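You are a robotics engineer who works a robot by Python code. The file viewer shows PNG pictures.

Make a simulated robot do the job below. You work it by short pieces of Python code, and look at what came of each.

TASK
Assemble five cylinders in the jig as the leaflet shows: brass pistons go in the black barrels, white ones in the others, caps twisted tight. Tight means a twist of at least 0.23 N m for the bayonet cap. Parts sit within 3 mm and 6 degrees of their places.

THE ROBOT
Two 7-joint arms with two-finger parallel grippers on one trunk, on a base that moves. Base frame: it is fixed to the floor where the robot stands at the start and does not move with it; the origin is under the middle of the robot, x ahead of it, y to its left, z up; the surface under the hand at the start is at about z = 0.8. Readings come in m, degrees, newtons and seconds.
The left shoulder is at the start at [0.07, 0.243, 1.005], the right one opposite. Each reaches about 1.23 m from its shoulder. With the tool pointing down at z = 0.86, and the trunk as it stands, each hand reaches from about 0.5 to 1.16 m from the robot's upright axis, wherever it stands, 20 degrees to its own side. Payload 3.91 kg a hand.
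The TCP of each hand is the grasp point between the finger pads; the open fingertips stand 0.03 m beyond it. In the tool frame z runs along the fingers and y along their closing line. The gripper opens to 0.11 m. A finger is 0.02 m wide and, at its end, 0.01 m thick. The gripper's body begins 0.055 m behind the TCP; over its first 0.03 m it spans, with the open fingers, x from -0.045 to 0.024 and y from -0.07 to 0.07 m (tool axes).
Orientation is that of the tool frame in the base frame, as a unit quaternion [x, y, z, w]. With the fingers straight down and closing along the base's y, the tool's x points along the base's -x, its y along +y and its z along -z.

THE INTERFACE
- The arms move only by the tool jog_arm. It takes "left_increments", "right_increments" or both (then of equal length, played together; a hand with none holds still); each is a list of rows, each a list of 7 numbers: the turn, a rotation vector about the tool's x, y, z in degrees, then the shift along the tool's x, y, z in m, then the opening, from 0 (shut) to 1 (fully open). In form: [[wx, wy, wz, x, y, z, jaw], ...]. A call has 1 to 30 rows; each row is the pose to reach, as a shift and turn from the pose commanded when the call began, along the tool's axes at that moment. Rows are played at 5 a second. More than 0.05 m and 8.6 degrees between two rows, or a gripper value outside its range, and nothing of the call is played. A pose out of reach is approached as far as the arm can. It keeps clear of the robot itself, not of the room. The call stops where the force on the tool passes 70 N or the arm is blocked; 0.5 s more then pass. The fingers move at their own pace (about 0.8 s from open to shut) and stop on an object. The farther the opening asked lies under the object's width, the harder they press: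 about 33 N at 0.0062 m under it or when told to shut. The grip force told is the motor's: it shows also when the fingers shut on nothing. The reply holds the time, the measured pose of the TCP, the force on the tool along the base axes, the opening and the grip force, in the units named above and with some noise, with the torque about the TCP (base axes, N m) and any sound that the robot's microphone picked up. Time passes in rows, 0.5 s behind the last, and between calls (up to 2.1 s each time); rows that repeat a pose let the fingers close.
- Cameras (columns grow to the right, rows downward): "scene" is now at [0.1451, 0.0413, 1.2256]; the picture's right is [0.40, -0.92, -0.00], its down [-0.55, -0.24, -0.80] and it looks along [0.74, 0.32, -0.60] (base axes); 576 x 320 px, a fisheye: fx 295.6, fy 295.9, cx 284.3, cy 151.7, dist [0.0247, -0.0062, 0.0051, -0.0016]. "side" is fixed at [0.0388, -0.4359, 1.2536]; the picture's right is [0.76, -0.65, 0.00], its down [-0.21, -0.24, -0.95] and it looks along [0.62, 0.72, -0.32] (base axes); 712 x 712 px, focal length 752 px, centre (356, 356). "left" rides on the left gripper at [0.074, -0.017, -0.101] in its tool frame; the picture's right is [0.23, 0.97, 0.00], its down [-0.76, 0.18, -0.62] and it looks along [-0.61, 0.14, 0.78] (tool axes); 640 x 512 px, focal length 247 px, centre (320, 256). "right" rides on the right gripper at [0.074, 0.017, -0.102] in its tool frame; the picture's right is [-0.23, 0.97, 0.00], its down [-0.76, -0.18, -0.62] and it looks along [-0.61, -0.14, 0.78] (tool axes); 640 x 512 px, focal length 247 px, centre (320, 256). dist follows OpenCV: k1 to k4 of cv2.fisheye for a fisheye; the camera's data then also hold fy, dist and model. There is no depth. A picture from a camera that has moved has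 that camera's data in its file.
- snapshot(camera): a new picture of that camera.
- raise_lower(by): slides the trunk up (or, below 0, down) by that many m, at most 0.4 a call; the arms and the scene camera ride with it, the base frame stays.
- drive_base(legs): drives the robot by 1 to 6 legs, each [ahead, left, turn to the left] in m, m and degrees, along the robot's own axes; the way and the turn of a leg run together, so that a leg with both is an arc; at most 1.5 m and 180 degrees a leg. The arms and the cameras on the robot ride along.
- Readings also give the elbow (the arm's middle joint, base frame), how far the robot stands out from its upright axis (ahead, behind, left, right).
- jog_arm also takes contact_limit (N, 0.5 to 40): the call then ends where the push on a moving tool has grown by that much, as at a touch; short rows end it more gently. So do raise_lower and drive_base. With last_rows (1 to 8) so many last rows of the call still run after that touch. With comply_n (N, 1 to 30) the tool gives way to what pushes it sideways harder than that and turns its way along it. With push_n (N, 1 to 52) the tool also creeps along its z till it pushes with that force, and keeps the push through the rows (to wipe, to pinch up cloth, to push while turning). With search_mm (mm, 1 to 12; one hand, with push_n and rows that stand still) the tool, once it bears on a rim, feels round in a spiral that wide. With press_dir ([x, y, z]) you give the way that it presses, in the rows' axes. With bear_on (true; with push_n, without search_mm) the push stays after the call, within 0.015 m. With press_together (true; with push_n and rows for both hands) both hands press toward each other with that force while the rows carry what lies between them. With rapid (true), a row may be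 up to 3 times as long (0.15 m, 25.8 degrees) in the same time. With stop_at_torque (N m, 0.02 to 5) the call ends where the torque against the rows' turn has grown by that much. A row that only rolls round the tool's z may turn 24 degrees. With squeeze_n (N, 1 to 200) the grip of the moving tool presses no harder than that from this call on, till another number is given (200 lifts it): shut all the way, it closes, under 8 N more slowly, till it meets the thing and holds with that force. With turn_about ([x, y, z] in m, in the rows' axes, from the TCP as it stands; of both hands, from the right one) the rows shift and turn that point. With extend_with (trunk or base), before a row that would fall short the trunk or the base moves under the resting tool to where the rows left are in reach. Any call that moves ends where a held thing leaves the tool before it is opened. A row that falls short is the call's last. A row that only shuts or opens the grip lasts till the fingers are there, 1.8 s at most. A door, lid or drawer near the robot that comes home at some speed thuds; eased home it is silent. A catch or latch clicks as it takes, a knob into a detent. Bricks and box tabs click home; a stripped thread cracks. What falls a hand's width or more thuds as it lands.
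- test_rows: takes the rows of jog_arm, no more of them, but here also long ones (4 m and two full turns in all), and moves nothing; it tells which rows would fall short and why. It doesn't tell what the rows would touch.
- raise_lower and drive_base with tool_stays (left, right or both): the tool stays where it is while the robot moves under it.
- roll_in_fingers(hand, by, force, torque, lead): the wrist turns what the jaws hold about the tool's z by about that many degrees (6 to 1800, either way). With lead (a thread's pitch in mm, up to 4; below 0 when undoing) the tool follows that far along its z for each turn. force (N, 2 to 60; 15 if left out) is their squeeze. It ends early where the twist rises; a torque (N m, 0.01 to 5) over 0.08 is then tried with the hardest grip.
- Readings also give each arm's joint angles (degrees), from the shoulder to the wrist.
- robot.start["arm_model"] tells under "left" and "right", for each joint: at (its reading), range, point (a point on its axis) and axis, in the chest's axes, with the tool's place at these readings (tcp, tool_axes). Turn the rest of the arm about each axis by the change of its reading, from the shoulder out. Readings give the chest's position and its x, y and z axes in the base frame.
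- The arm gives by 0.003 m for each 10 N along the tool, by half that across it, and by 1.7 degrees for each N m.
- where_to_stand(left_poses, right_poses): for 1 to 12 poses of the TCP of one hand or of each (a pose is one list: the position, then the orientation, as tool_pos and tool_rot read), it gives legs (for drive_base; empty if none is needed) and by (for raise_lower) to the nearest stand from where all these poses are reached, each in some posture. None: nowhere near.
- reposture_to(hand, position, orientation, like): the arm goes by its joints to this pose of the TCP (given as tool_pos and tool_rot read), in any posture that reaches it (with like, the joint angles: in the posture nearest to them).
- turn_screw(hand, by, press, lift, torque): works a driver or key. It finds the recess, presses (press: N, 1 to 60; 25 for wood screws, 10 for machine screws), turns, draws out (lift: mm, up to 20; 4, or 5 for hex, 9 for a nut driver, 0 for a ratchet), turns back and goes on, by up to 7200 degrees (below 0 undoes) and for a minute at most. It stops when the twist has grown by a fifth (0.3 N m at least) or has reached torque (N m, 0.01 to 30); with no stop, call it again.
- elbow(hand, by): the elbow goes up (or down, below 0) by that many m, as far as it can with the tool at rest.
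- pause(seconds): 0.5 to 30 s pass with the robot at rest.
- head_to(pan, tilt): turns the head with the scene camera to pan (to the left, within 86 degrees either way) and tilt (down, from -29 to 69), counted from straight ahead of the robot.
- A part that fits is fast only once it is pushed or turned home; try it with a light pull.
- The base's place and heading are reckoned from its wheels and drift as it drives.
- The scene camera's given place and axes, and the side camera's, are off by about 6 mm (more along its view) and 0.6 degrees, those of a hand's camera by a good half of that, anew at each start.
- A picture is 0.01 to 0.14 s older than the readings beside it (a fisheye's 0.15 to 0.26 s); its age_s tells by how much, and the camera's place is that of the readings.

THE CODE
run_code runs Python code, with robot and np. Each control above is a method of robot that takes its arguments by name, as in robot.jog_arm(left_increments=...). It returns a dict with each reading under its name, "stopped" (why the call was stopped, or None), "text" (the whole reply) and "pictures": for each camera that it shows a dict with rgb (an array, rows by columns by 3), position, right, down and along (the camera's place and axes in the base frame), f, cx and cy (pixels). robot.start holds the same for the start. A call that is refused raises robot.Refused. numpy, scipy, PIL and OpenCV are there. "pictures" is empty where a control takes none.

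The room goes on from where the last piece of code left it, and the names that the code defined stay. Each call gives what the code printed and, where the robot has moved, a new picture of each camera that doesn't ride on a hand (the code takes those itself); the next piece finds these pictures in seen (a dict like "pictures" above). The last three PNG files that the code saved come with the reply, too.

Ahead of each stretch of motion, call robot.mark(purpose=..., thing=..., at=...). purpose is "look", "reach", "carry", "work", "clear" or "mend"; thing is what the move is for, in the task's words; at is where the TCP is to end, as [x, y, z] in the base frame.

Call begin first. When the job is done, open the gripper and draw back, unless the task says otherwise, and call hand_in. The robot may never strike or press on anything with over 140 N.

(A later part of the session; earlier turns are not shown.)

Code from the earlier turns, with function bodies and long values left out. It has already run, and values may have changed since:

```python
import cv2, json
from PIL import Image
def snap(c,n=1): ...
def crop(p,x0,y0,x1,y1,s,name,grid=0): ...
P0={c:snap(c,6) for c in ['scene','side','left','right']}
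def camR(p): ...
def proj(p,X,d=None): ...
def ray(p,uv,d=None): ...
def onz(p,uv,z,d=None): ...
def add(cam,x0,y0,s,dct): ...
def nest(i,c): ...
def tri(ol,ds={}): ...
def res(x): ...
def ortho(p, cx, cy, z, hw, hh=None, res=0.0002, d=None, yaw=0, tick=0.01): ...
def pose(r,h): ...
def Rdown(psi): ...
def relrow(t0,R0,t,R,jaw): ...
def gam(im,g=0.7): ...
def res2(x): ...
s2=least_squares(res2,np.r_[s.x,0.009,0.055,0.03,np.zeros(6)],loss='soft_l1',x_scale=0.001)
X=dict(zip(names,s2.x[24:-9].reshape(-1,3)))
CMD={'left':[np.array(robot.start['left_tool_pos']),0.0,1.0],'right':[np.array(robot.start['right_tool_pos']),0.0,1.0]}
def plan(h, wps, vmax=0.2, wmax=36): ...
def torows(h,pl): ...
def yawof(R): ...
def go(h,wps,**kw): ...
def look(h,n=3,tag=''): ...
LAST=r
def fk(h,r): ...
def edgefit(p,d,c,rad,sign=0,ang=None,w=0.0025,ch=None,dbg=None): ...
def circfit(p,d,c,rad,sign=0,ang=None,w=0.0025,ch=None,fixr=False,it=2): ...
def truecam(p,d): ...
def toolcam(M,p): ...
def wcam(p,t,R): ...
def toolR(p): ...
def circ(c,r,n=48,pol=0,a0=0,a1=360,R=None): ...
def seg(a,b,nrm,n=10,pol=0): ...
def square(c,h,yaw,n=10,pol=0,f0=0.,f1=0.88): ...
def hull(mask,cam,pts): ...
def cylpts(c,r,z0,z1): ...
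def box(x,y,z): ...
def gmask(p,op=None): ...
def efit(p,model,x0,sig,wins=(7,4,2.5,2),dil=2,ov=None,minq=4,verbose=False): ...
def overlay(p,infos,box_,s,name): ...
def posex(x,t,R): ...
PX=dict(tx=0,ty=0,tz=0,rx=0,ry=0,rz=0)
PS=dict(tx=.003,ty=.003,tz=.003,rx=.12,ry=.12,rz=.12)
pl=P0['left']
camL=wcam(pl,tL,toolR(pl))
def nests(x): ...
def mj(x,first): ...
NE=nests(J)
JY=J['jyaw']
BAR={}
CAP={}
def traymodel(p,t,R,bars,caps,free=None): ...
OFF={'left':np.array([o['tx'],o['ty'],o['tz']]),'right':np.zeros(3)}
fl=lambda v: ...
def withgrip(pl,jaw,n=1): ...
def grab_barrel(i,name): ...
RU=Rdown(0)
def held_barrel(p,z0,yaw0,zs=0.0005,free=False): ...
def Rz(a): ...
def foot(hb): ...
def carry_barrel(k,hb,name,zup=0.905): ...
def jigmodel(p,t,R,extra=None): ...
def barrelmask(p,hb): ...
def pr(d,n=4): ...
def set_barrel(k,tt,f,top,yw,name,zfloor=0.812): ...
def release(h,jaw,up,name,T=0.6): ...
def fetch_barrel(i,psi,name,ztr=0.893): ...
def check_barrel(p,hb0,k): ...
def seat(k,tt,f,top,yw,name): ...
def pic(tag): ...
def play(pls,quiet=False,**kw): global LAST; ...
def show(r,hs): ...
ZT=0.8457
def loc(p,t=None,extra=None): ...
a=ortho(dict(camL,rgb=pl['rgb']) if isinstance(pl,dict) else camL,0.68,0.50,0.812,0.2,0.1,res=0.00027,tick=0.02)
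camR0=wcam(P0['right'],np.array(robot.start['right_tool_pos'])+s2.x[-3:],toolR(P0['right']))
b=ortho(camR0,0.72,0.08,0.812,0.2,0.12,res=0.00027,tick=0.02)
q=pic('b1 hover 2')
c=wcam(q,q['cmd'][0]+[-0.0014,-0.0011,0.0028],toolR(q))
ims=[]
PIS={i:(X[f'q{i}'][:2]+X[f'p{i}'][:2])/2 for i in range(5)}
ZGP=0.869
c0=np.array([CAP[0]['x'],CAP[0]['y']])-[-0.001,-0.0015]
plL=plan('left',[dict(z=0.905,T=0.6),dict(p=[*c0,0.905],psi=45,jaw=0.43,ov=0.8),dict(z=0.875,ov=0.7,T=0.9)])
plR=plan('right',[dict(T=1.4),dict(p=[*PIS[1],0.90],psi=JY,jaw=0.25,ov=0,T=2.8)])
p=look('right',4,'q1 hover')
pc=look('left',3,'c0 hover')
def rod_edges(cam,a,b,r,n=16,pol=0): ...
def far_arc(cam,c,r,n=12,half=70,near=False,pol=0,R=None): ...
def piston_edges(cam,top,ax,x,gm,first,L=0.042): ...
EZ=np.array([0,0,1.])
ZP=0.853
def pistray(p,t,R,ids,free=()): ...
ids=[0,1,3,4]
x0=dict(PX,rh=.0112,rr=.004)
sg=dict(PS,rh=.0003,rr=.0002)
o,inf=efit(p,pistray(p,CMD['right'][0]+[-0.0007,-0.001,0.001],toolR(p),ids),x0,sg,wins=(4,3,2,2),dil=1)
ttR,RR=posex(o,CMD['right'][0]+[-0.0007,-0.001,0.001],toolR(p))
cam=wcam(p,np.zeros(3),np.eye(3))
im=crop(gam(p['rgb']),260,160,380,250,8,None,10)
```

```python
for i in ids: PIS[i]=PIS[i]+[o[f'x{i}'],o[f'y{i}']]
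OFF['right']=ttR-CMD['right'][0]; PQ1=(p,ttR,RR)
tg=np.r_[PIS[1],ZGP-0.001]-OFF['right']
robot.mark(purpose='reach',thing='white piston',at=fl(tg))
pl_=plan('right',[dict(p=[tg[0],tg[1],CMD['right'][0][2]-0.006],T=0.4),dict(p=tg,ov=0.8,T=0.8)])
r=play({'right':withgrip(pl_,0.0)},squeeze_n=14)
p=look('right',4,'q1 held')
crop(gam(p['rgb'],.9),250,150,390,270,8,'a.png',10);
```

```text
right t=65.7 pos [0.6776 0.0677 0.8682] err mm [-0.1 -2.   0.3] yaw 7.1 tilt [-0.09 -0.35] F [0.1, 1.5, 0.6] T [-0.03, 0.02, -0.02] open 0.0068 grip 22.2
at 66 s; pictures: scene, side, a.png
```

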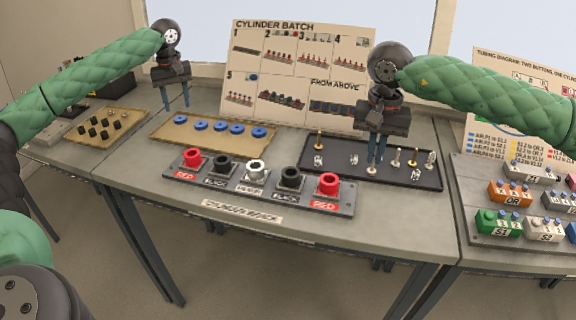

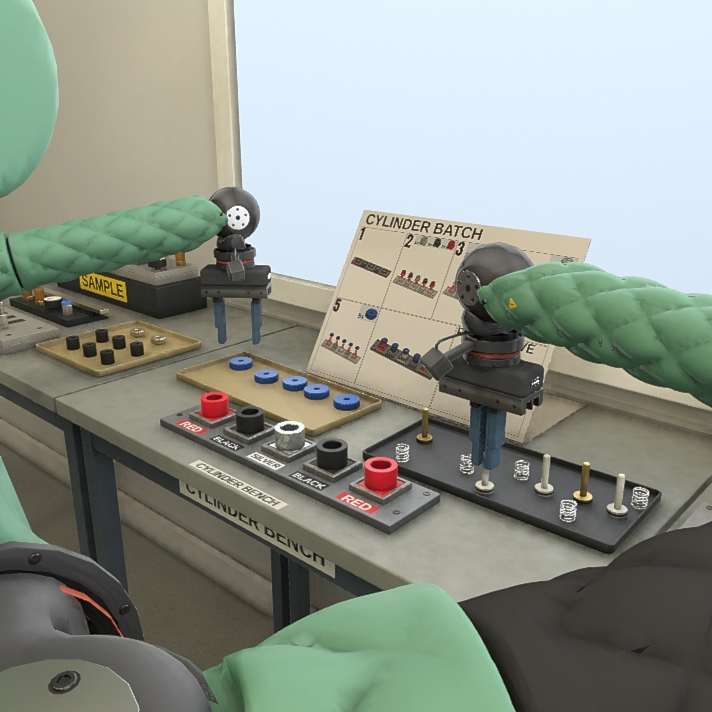

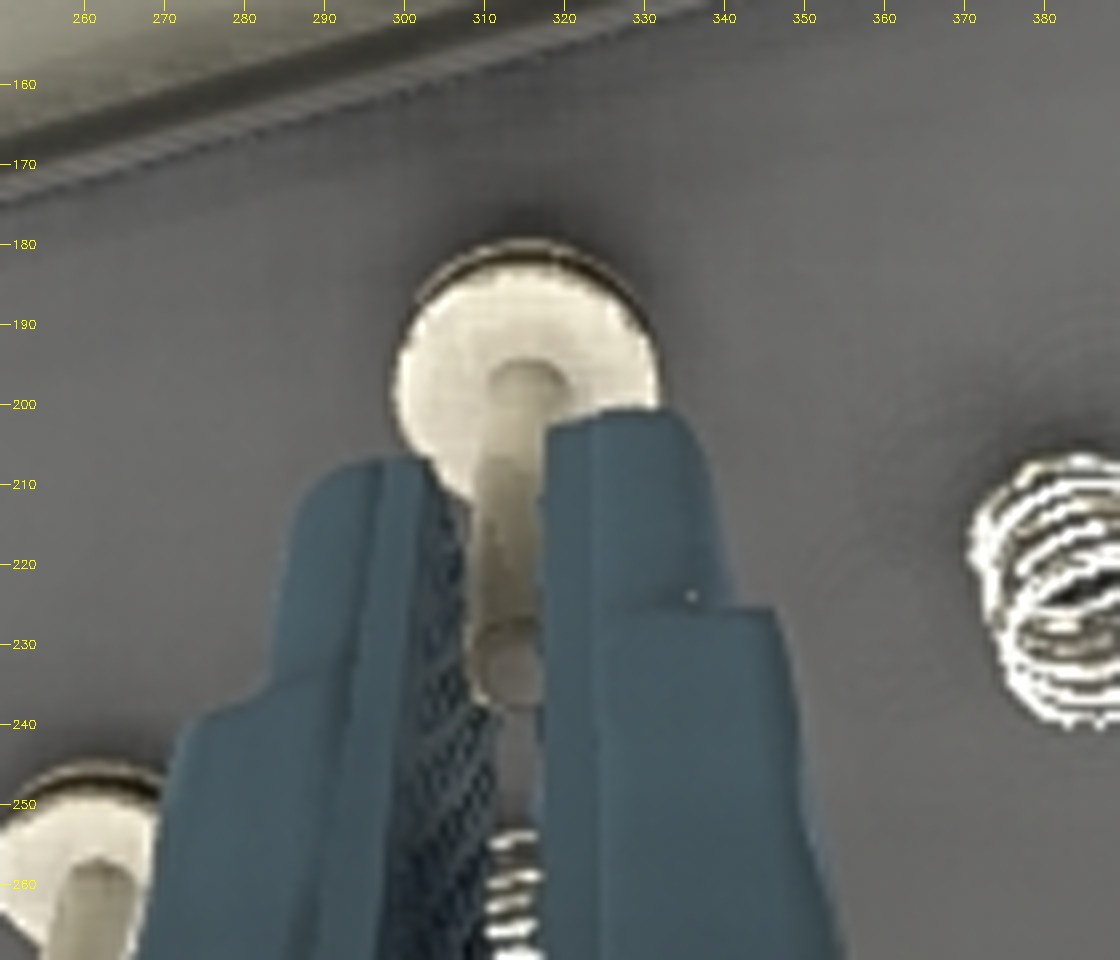

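```python
def held_piston(p,zh,x0=0.,y0=0.):
    cam=wcam(p,np.zeros(3),RU); gm=gmask(p)
    def m(x,first):
        hd=np.array([x['x'],x['y'],zh]); mm=None
        if first: mm=gm.copy(); hull(mm,cam,cylpts(hd,.004,zh,zh+.042))
        return cam,[(circ(hd-[0,0,.0003],x['rh'],72,-1),mm)]
    return efit(p,m,dict(x=x0,y=y0,rh=.011),dict(x=.002,y=.001,rh=.0001),wins=(3,2,1.5),dil=1)
def grip_fit(p,ids):
    t=CMD['right'][0]+OFF['right']
    o,inf=efit(p,pistray(p,t,toolR(p),ids),dict(PX,rh=.011,rr=.0039),dict(PS,tx=.001,ty=.001,tz=.001,rh=.0001,rr=.0001),wins=(4,3,2,2),dil=1)
    tt,RR=posex(o,t,toolR(p)); print('loc',pr(o),inf['n'],round(inf['med'],2))
    hp,i2=held_piston(p,ZP-0.042-tt[2]); hp['z']=ZP-0.042-tt[2]; print('held',pr(hp),i2['n'],round(i2['med'],2))
    overlay(p,[inf,i2],(170,130,560,310),3.5,'b.png')
    return hp,tt,RR
hp,tt,RR=grip_fit(p,[0,2,3,4]); PQ2=(p,tt,RR)
OFF['right']=tt-CMD['right'][0]; print(OFF['right'])
def carry_piston(k,hp,name,psi=None,zclear=0.862):
    psi=JY if psi is None else psi
    tg=np.r_[NE[k][:2],ZT+0.006+0.008]-Rz(psi)@[hp['x'],hp['y'],hp['z']]-OFF['right']; zup=zclear+0.008-hp['z']-OFF['right'][2]
    robot.mark(purpose='carry',thing=name,at=fl(tg-[0,0,0.034]))
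    return go('right',[dict(z=zup,T=0.9),dict(p=[tg[0],tg[1],zup],psi=psi,ov=0.35),dict(p=tg,ov=0.7,T=0.7)])
r=carry_piston(0,hp,'white piston')
p=look('right',4,'q1 over n0')
crop(gam(p['rgb'],.9),100,60,540,300,3.5,'a.png',20);
```

```text
loc {'tx': 0.0006, 'ty': -0.0004, 'tz': -0.0001, 'rx': 0.0379, 'ry': 0.0492, 'rz': -0.0613, 'rh': 0.011, 'rr': 0.0039} 264 0.17
held {'x': 0.0001, 'y': 0.0, 'rh': 0.011, 'z': -0.0569} 39 0.11
[-0.0007 -0.0014  0.0001]
right t=70.0 pos [0.536  0.4504 0.9175] err mm [-0.3 -1.5  0.9] yaw 7.2 tilt [-0.09 -0.46] F [-0.4, 0.5, 0.5] T [-0.04, 0.0, -0.01] open 0.0068 grip 20.7
at 70 s; pictures: scene, side, b.png, a.png
```

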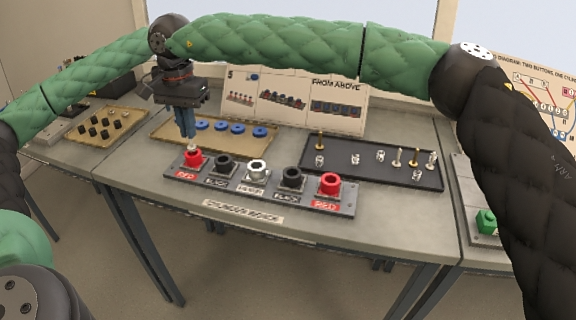

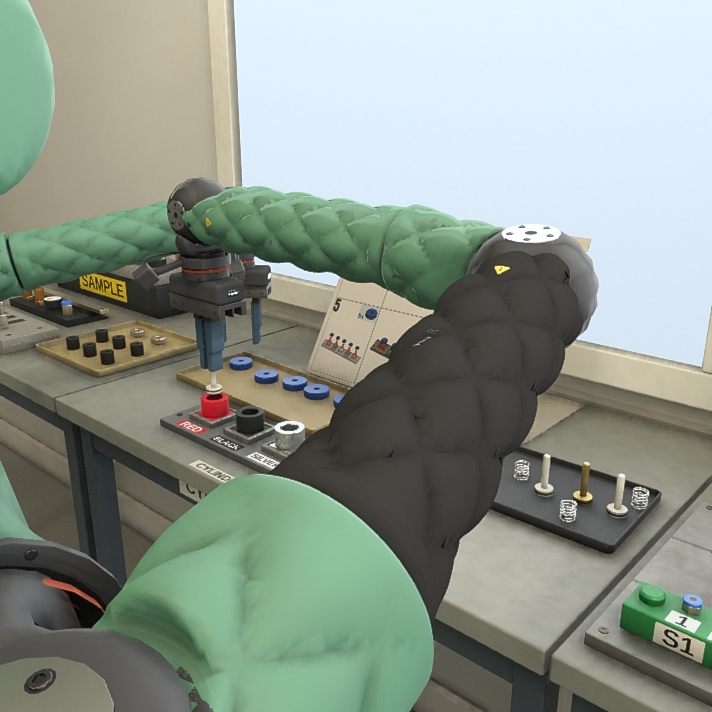

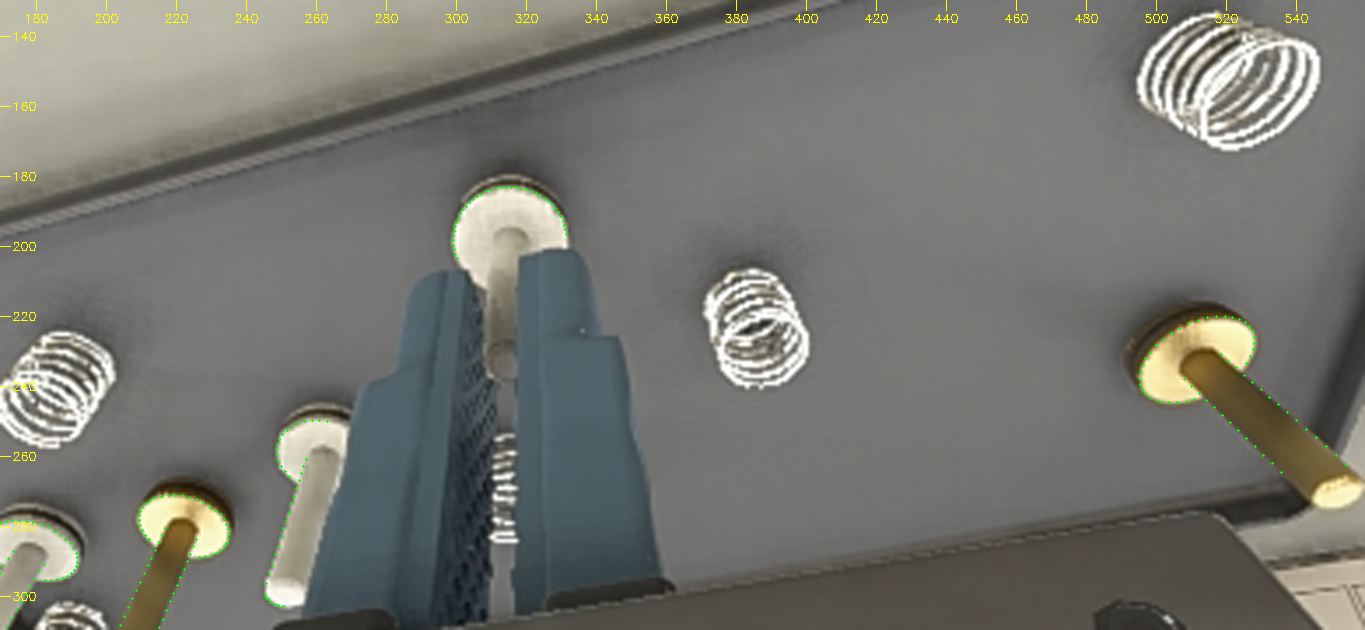

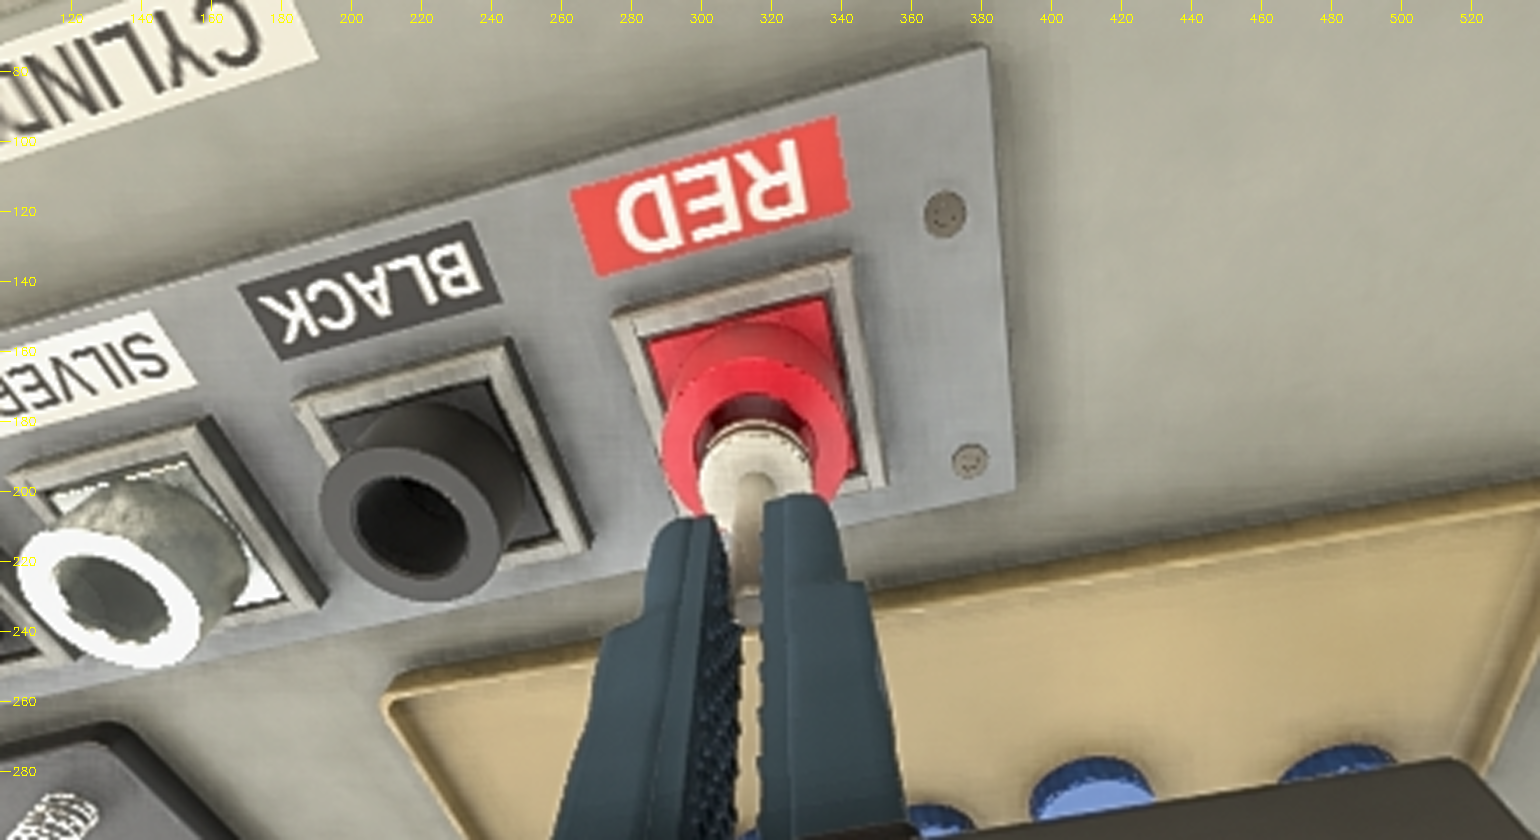

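```python
BC={k:NE[k][:2].copy() for k in range(5)}; RODS=[]; CAPPED=[]; ZROD=0.868
def jig2(p,t,R,extra=None,ks=range(5)):
    gm=gmask(p)
    if extra is not None: extra(gm)
    def m(x,first):
        cam=wcam(p,*posex(x,t,R)); mm=m2=None
        C={k:np.r_[BC[k]+[x[f'x{k}'],x[f'y{k}']],ZT+x['zt']] for k in ks}
        if first:
            m2=gm.copy()
            for k in RODS: hull(m2,cam,cylpts(BC[k],.0042,ZT-.004,ZROD))
            for k in CAPPED: hull(m2,cam,cylpts(BC[k],.0205,ZT,ZT+.014))
            mm=m2.copy()
            for k in range(5): hull(mm,cam,cylpts(BC[k],.0197,.82,ZT))
        gs=[(square(c,.026+x['db'],JY,14,-1),mm) for c in NE]+[(square(c,.021-x['db'],JY,14,1),mm) for c in NE]
        for k in ks:
            if k in CAPPED: continue
            gs+=[(circ(C[k]-[0,0,.0008],x['ri'],48,1 if k!=2 else 0),m2),(circ(C[k]-[0,0,.0005],x['ro'],48,0),m2)]
        return cam,gs
    return m
def loc2(p,extra=None,t=None,sb=.0006):
    h=p['cam']; t=p['cmd'][0]+OFF[h] if t is None else t
    x0=dict(PX,db=0,ri=.012,ro=.0196,zt=0); sg=dict(PS,tx=.002,ty=.002,tz=.002,db=.0001,ri=.0001,ro=.0001,zt=.0002)
    for k in range(5): x0.update({f'x{k}':0,f'y{k}':0}); sg.update({f'x{k}':sb,f'y{k}':sb})
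    o,inf=efit(p,jig2(p,t,toolR(p),extra),x0,sg,wins=(5,3,2,2),dil=1)
    tt,RR=posex(o,t,toolR(p)); C={k:BC[k]+[o[f'x{k}'],o[f'y{k}']] for k in range(5)}
    print('loc',pr({k:v for k,v in o.items() if k in PX or k in('ri','ro','zt','db')}),inf['n'],round(inf['med'],2),round(inf['inl'],2),'OFF',(tt-p['cmd'][0])*1000)
    print('   barrels-nests mm',[np.round((C[k]-NE[k][:2])*1000,1).tolist() for k in range(5)])
    return tt,RR,C,inf
def check_piston(p,hp0,k):
    hp,i2=held_piston(p,hp0['z'],hp0['x'],hp0['y']); hp['z']=hp0['z']; print('held',pr(hp),i2['n'],round(i2['med'],2))
    cam=wcam(p,np.zeros(3),RU); hd=np.array([hp['x'],hp['y'],hp['z']])
    def ex(m): hull(m,cam,cylpts(hd,.0113,hd[2]-.008,hd[2])); hull(m,cam,cylpts(hd,.004,hd[2],hd[2]+.042))
    tt,RR,C,i1=loc2(p,ex)
    f=tt+RR@RU.T@(hd-[0,0,.008]); e=f-np.r_[C[k],ZT]; print('foot-bore mm',e*1000)
    overlay(p,[i1,i2],(180,110,440,260),5,'a.png')
    return e,tt,C
e,tt,C=check_piston(p,hp,0)
```

```text
held {'x': -0.0001, 'y': 0.0001, 'rh': 0.011, 'z': -0.0569} 39 0.12
loc {'tx': 0.0006, 'ty': 0.0004, 'tz': 0.0007, 'rx': 0.0196, 'ry': -0.0084, 'rz': -0.1864, 'db': 0.0001, 'ri': 0.012, 'ro': 0.0194, 'zt': -0.0002} 657 0.25 0.8 OFF [-0.117  -1.0142  0.7192]
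   barrels-nests mm [[-0.0, -0.3], [-0.3, -0.3], [0.7, -0.2], [-0.3, 0.8], [0.1, 0.4]]
foot-bore mm [0.3417 0.3869 6.6582]
at 70 s; pictures: a.png
```

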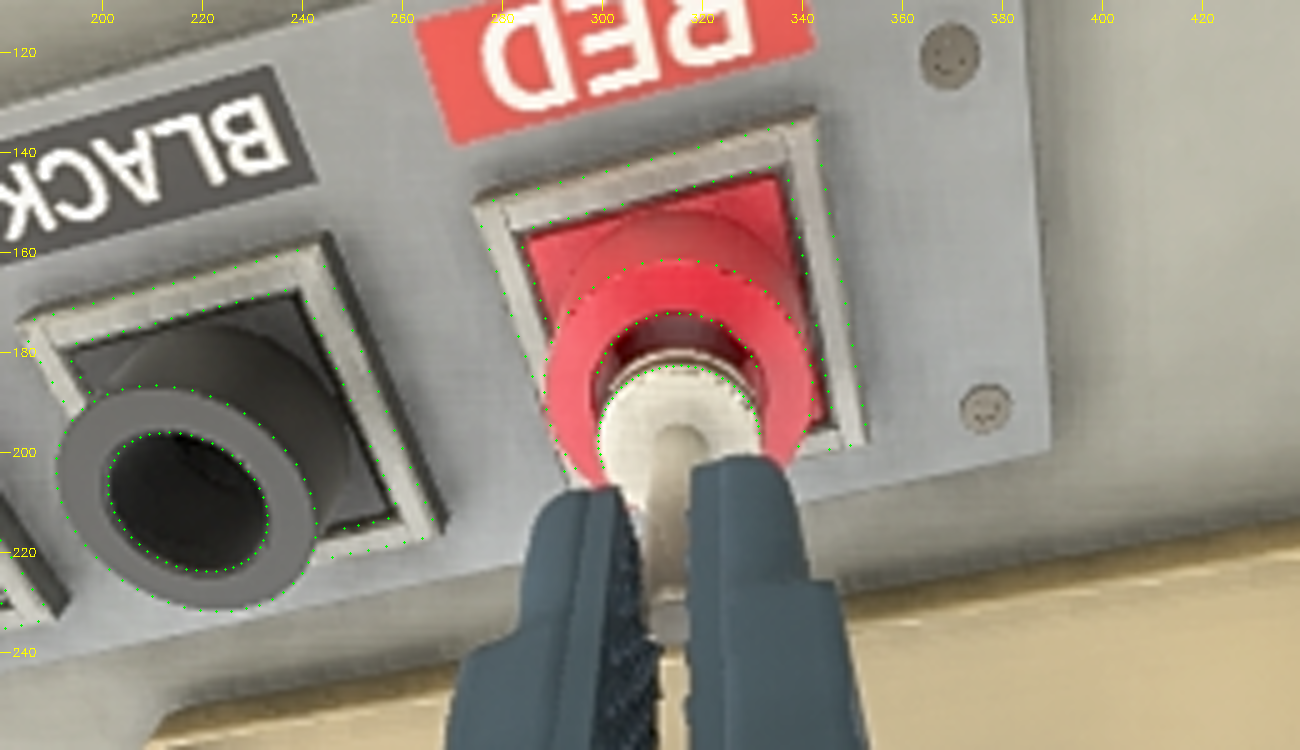

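```python
def set_piston(k,e,tt,C,name,depth=0.0277,extra=0.0015,lim=6):
    OFF['right']=tt-CMD['right'][0]; BC[k]=C[k]; c=CMD['right'][0]; z0=LAST['right_tool_pos'][2]
    tg=np.r_[c[:2]-e[:2],c[2]-e[2]-depth-extra]
    robot.mark(purpose='carry',thing=name,at=fl(tg))
    r=go('right',[dict(p=[tg[0],tg[1],c[2]-0.003],T=0.4),dict(p=tg,T=1.8,ov=0.8)],contact_limit=lim)
    s=z0-LAST['right_tool_pos'][2]; print('sank',s,'of',e[2]+depth); return s-(e[2]+depth)
set_piston(0,e,tt,C,'white piston')
p=look('right',3,'q1 in n0'); crop(gam(p['rgb'],.7),230,130,400,270,6,'a.png',20);
```

```text
right t=72.5 pos [0.535  0.4499 0.8816] err mm [-1.  -1.6  0.9] yaw 7.2 tilt [ 0.02 -0.34] F [-0.1, 0.2, -0.3] T [0.01, 0.03, 0.02] open 0.0068 grip 21.2
sank 0.03589999999999993 of 0.03435817158400151
at 73 s; pictures: scene, side, a.png
```

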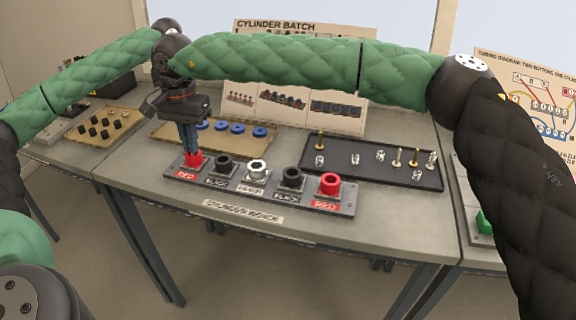

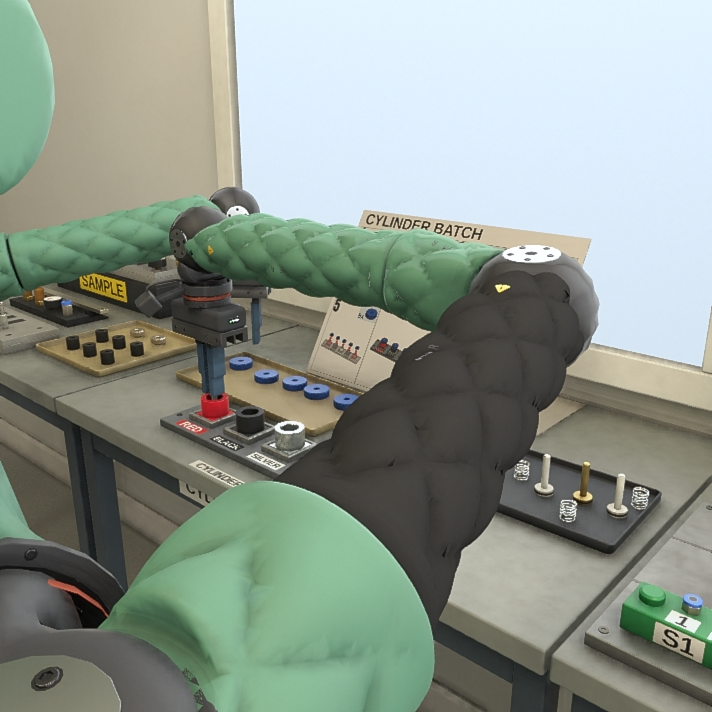

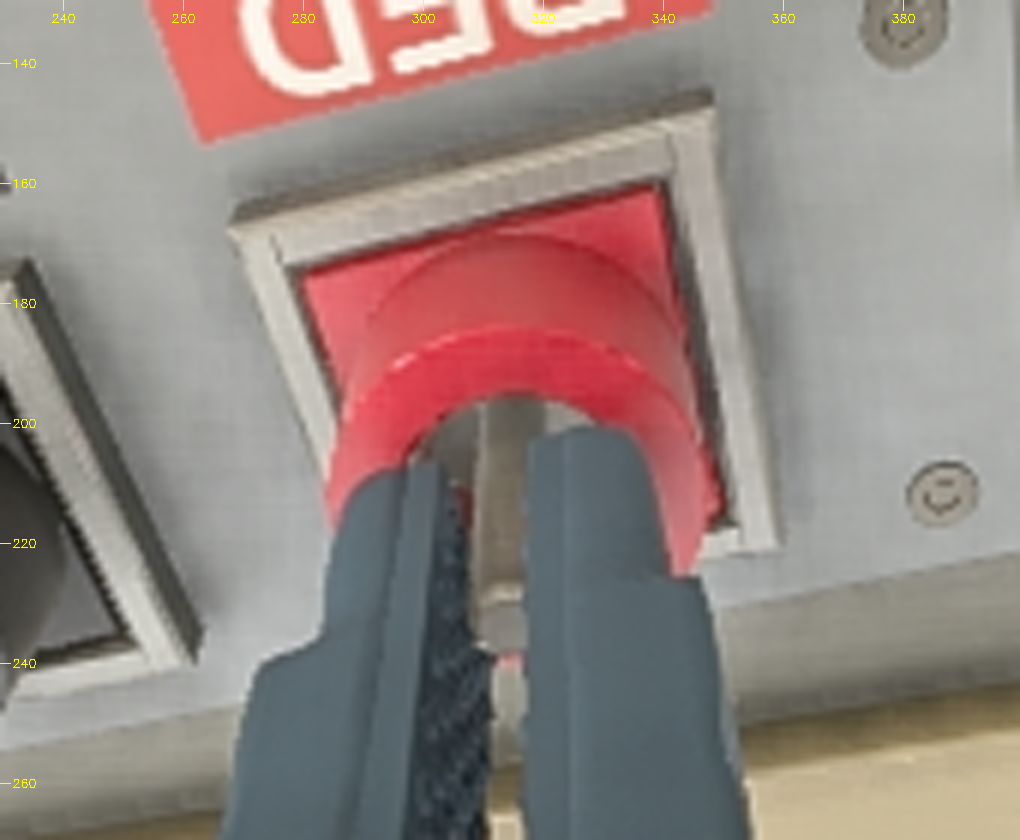

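```python
c=CMD['right'][0].copy(); z0=LAST['right_tool_pos'][2]
robot.mark(purpose='carry',thing='white piston',at=fl(c-[0,0,0.004]))
r=go('right',[dict(p=c-[0,0,0.004],T=0.8)],contact_limit=4)
print('sank',z0-LAST['right_tool_pos'][2])
```

```text
right t=73.9 pos [0.5362 0.4499 0.8804] err mm [ 0.2 -1.6  0.9] yaw 7.2 tilt [-0.09 -0.35] F [-0.7, 0.6, -0.6] T [-0.03, 0.01, 0.0] open 0.0068 grip 21.3
    ["stopped in row 4 (right hand): the force on the tool changed by as much as was asked; the commanded pose now lies on the row's line, as far along as the tool got"]
sank 0.0012000000000000899
at 74 s; pictures: scene, side
```

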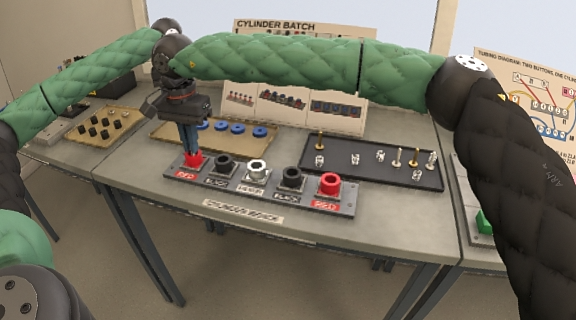

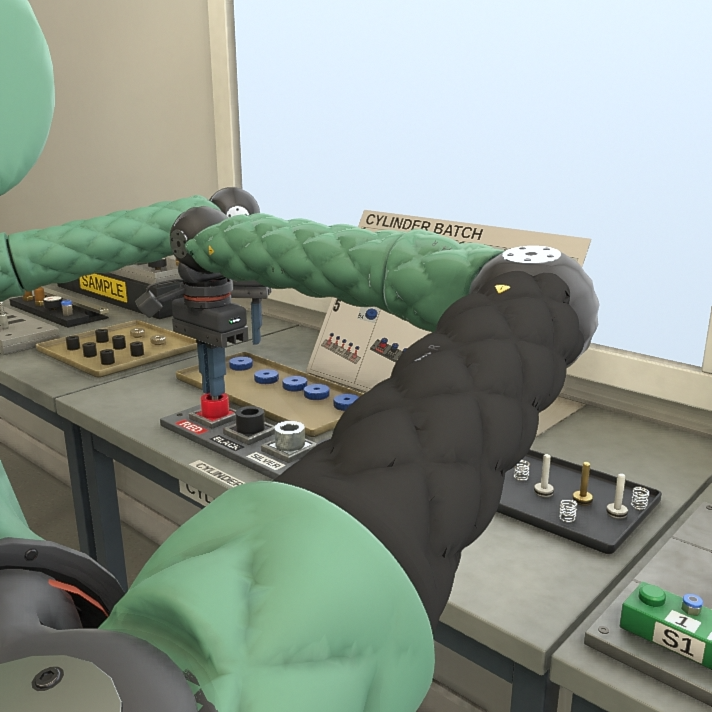

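```python
RODS.append(0); ZROD=0.865
def fetch_piston(i,name,ids,ztr=0.915,off=None):
    if off is not None: OFF['right']=np.array(off)
    tg=np.r_[PIS[i],ZGP-0.001]-OFF['right']
    robot.mark(purpose='reach',thing=name,at=fl(tg))
    pl_=plan('right',[dict(z=ztr,T=0.5),dict(p=[tg[0],tg[1],ztr],ov=0.9),dict(p=tg,ov=0.3,T=1.0)])
    r=play({'right':withgrip(pl_,0.0)},squeeze_n=14)
    assert 0.005<r['right_opening']<0.0095
    p=look('right',3,f'q{i} held'); hp,tt,RR=grip_fit(p,ids); p['tt']=tt; p['RR']=RR; OFF['right']=tt-CMD['right'][0]; print('OFF',OFF['right']*1000)
    return hp
release('right',0.22,0.025,'white piston')
p=look('right',3,'n0 piston released'); crop(gam(p['rgb'],.7),230,130,400,270,5,'c.png',20)
hp=fetch_piston(0,'brass piston',[2,3,4],off=[-0.0007,-0.0013,0.0003])
```

```text
right t=80.1 pos [0.7193 0.2087 0.8691] err mm [-0.8 -2.3  1.4] yaw 7.2 tilt [-0.22 -0.13] F [0.1, 0.8, -0.2] T [0.0, 0.01, 0.02] open 0.0064 grip 23.5
loc {'tx': -0.0008, 'ty': -0.001, 'tz': -0.0005, 'rx': 0.0123, 'ry': -0.0294, 'rz': 0.0136, 'rh': 0.011, 'rr': 0.004} 131 0.24
held {'x': 0.0012, 'y': 0.0003, 'rh': 0.011, 'z': -0.0565} 35 0.13
OFF [-1.5146 -2.2884 -0.2107]
at 80 s; pictures: scene, side, c.png, b.png
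```

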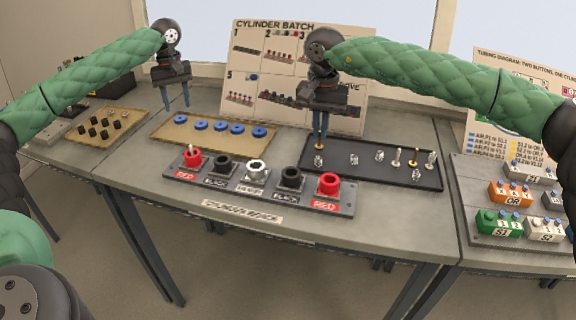

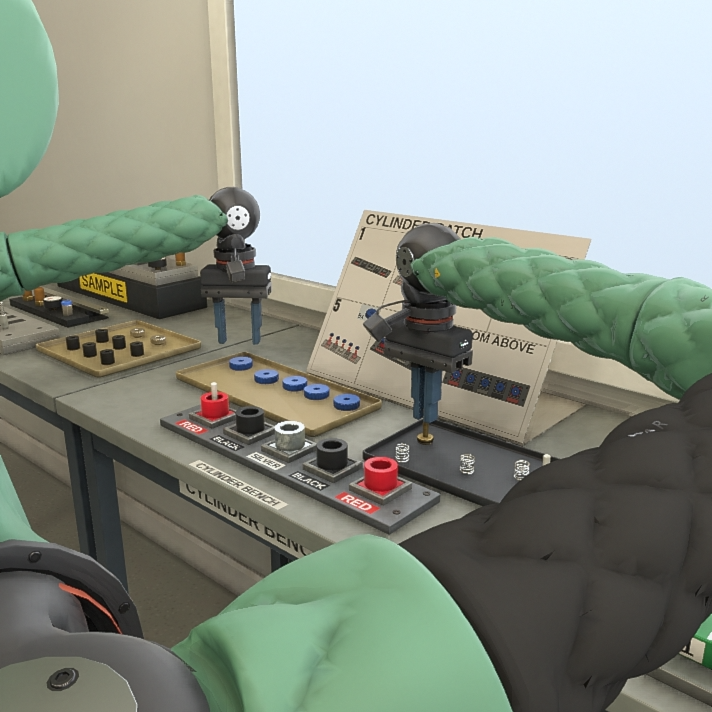

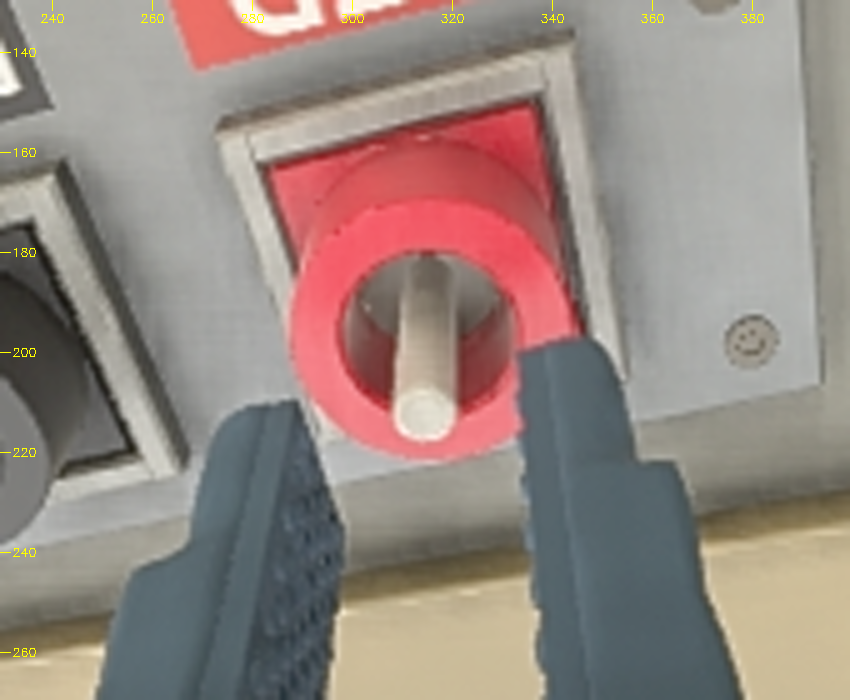

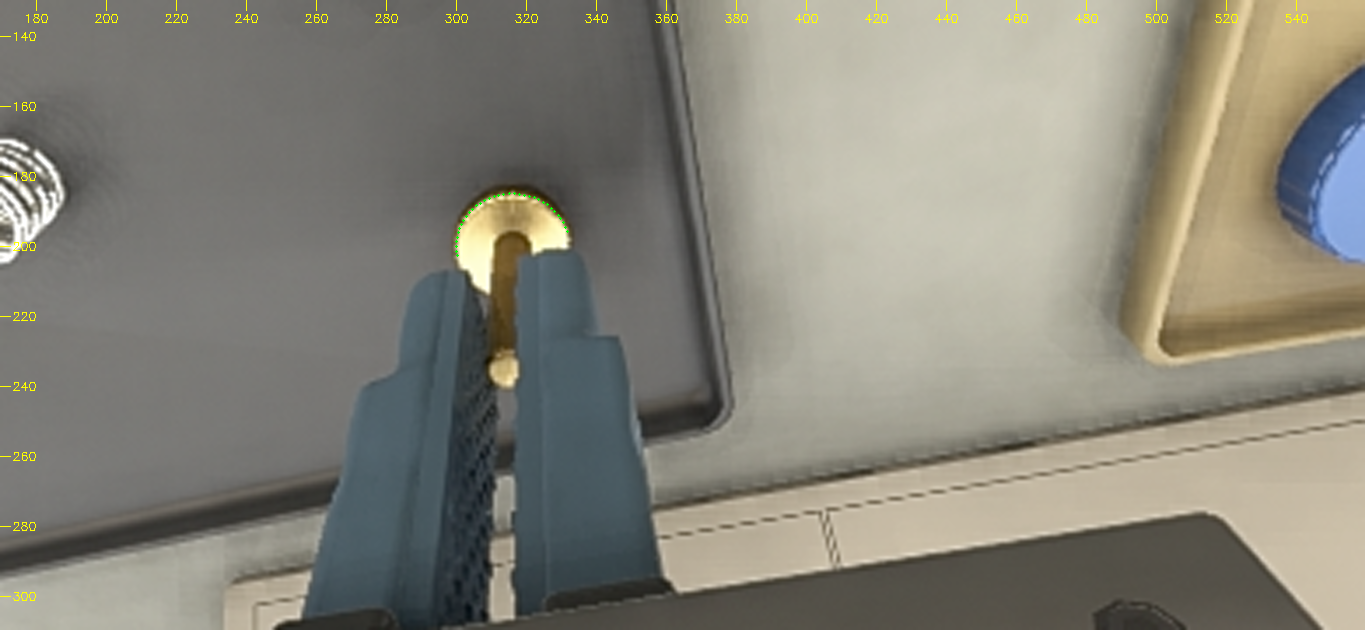

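```python
hp['z']=-0.0571; hp['x']=0.0015
OFF['right']=np.array([-0.0004,-0.0012,0.0007])
r=carry_piston(1,hp,'brass piston')
p=look('right',3,'q0 over n1')
e,tt,C=check_piston(p,hp,1)
```

```text
right t=83.2 pos [0.5431 0.3728 0.9171] err mm [-1.5 -1.1  1. ] yaw 7.2 tilt [-0.22 -0.13] F [-0.2, 1.0, -0.9] T [0.02, -0.02, 0.02] open 0.0064 grip 22.9
held {'x': 0.0014, 'y': -0.0, 'rh': 0.011, 'z': -0.0571} 35 0.1
loc {'tx': -0.0, 'ty': 0.0005, 'tz': 0.0013, 'rx': 0.061, 'ry': 0.0266, 'rz': -0.219, 'db': 0.0001, 'ri': 0.012, 'ro': 0.0194, 'zt': -0.0002} 766 0.24 0.81 OFF [-0.4116 -0.6915  2.0381]
   barrels-nests mm [[0.5, -0.2], [-0.6, -0.2], [0.7, -0.2], [-0.3, 0.8], [0.4, 0.3]]
foot-bore mm [0.4165 0.2299 7.3343]
at 83 s; pictures: scene, side, a.png
```

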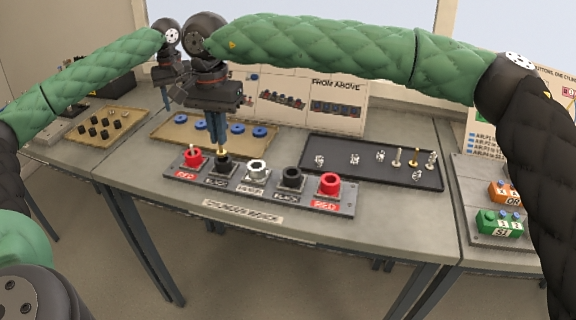

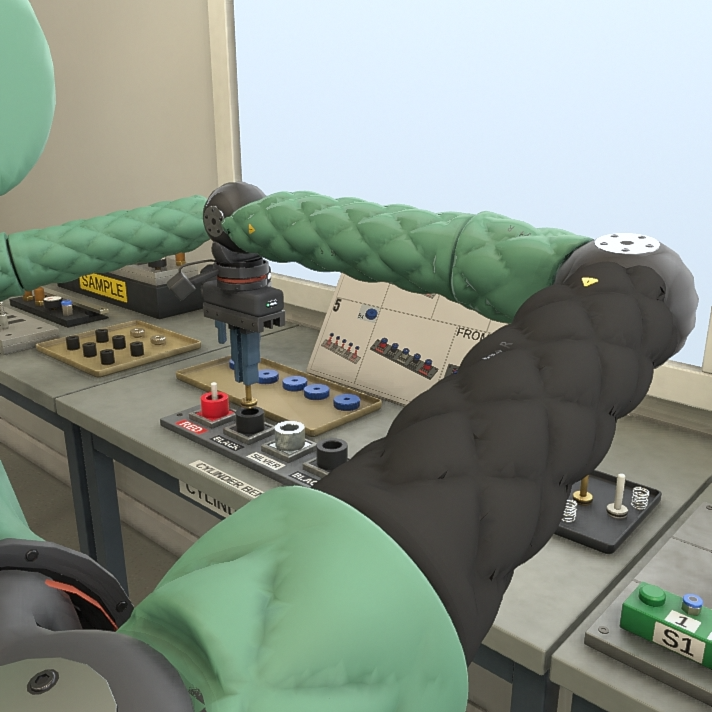

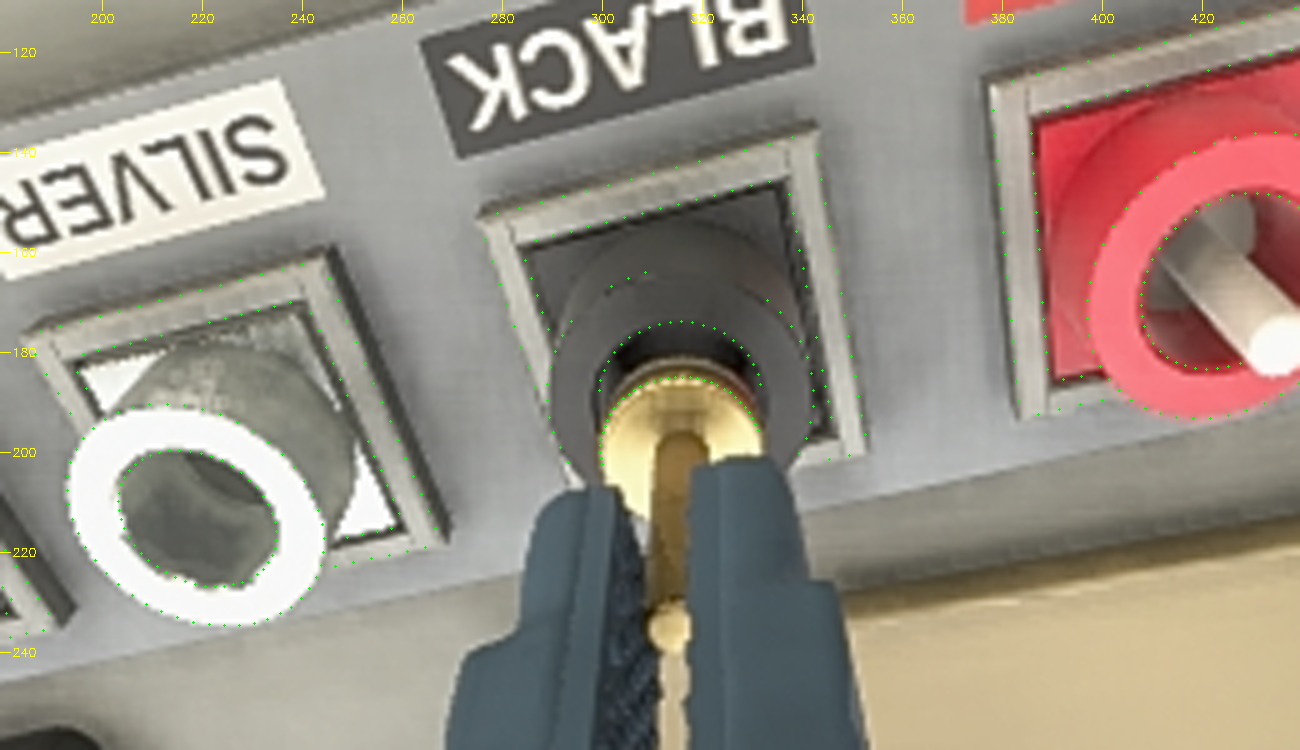

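```python
e=e-[0.0002,0,0]
d=set_piston(1,e,tt,C,'brass piston',depth=0.0305,extra=0.001,lim=5)
assert d>-0.0025
RODS.append(1)
release('right',0.22,0.025,'brass piston')
hp=fetch_piston(2,'white piston',[3,4],off=[-0.0009,-0.0016,0.0004])
OFF['right']=np.array([-0.0004,-0.001,0.0014])
r=carry_piston(2,hp,'white piston')
p=look('right',3,'q2 over n2')
e,tt,C=check_piston(p,hp,2)
```

```text
right t=85.6 pos [0.5439 0.3711 0.8809] err mm [-0.5 -2.5  3.6] yaw 7.2 tilt [-0.11 -0.12] F [0.8, -1.7, 4.1] T [0.0, -0.1, -0.02] open 0.0064 grip 23.9
sank 0.03620000000000001 of 0.037834285574192356
right t=93.3 pos [0.7265 0.0186 0.8692] err mm [-0.9 -1.4  1.6] yaw 7.3 tilt [-0.21 -0.36] F [0.5, -0.6, 0.7] T [0.0, 0.0, -0.02] open 0.0067 grip 14.0
loc {'tx': -0.0004, 'ty': 0.0006, 'tz': 0.001, 'rx': 0.0542, 'ry': 0.0006, 'rz': -0.0305, 'rh': 0.011, 'rr': 0.0039} 147 0.17
held {'x': -0.0002, 'y': 0.0, 'rh': 0.011, 'z': -0.058} 39 0.06
OFF [-1.3401 -0.9821  1.3566]
right t=97.0 pos [0.5565 0.2944 0.918 ] err mm [ 0.2 -2.4  1.7] yaw 7.2 tilt [-0.1  -0.24] F [1.0, -0.3, 0.2] T [0.03, 0.01, 0.02] open 0.0067 grip 13.7
held {'x': -0.0004, 'y': 0.0001, 'rh': 0.011, 'z': -0.058} 35 0.13
loc {'tx': 0.0004, 'ty': -0.0007, 'tz': 0.0004, 'rx': -0.0529, 'ry': -0.0506, 'rz': -0.1977, 'db': 0.0001, 'ri': 0.012, 'ro': 0.0194, 'zt': -0.0002} 770 0.2 0.82 OFF [ 0.0425 -1.72    1.8129]
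   barrels-nests mm [[0.5, -0.7], [-0.2, -0.4], [0.5, -0.1], [-0.3, 0.9], [0.2, 0.3]]
foot-bore mm [-0.2442 -0.9687  6.4142]
at 97 s; pictures: scene, side, b.png, a.png
```

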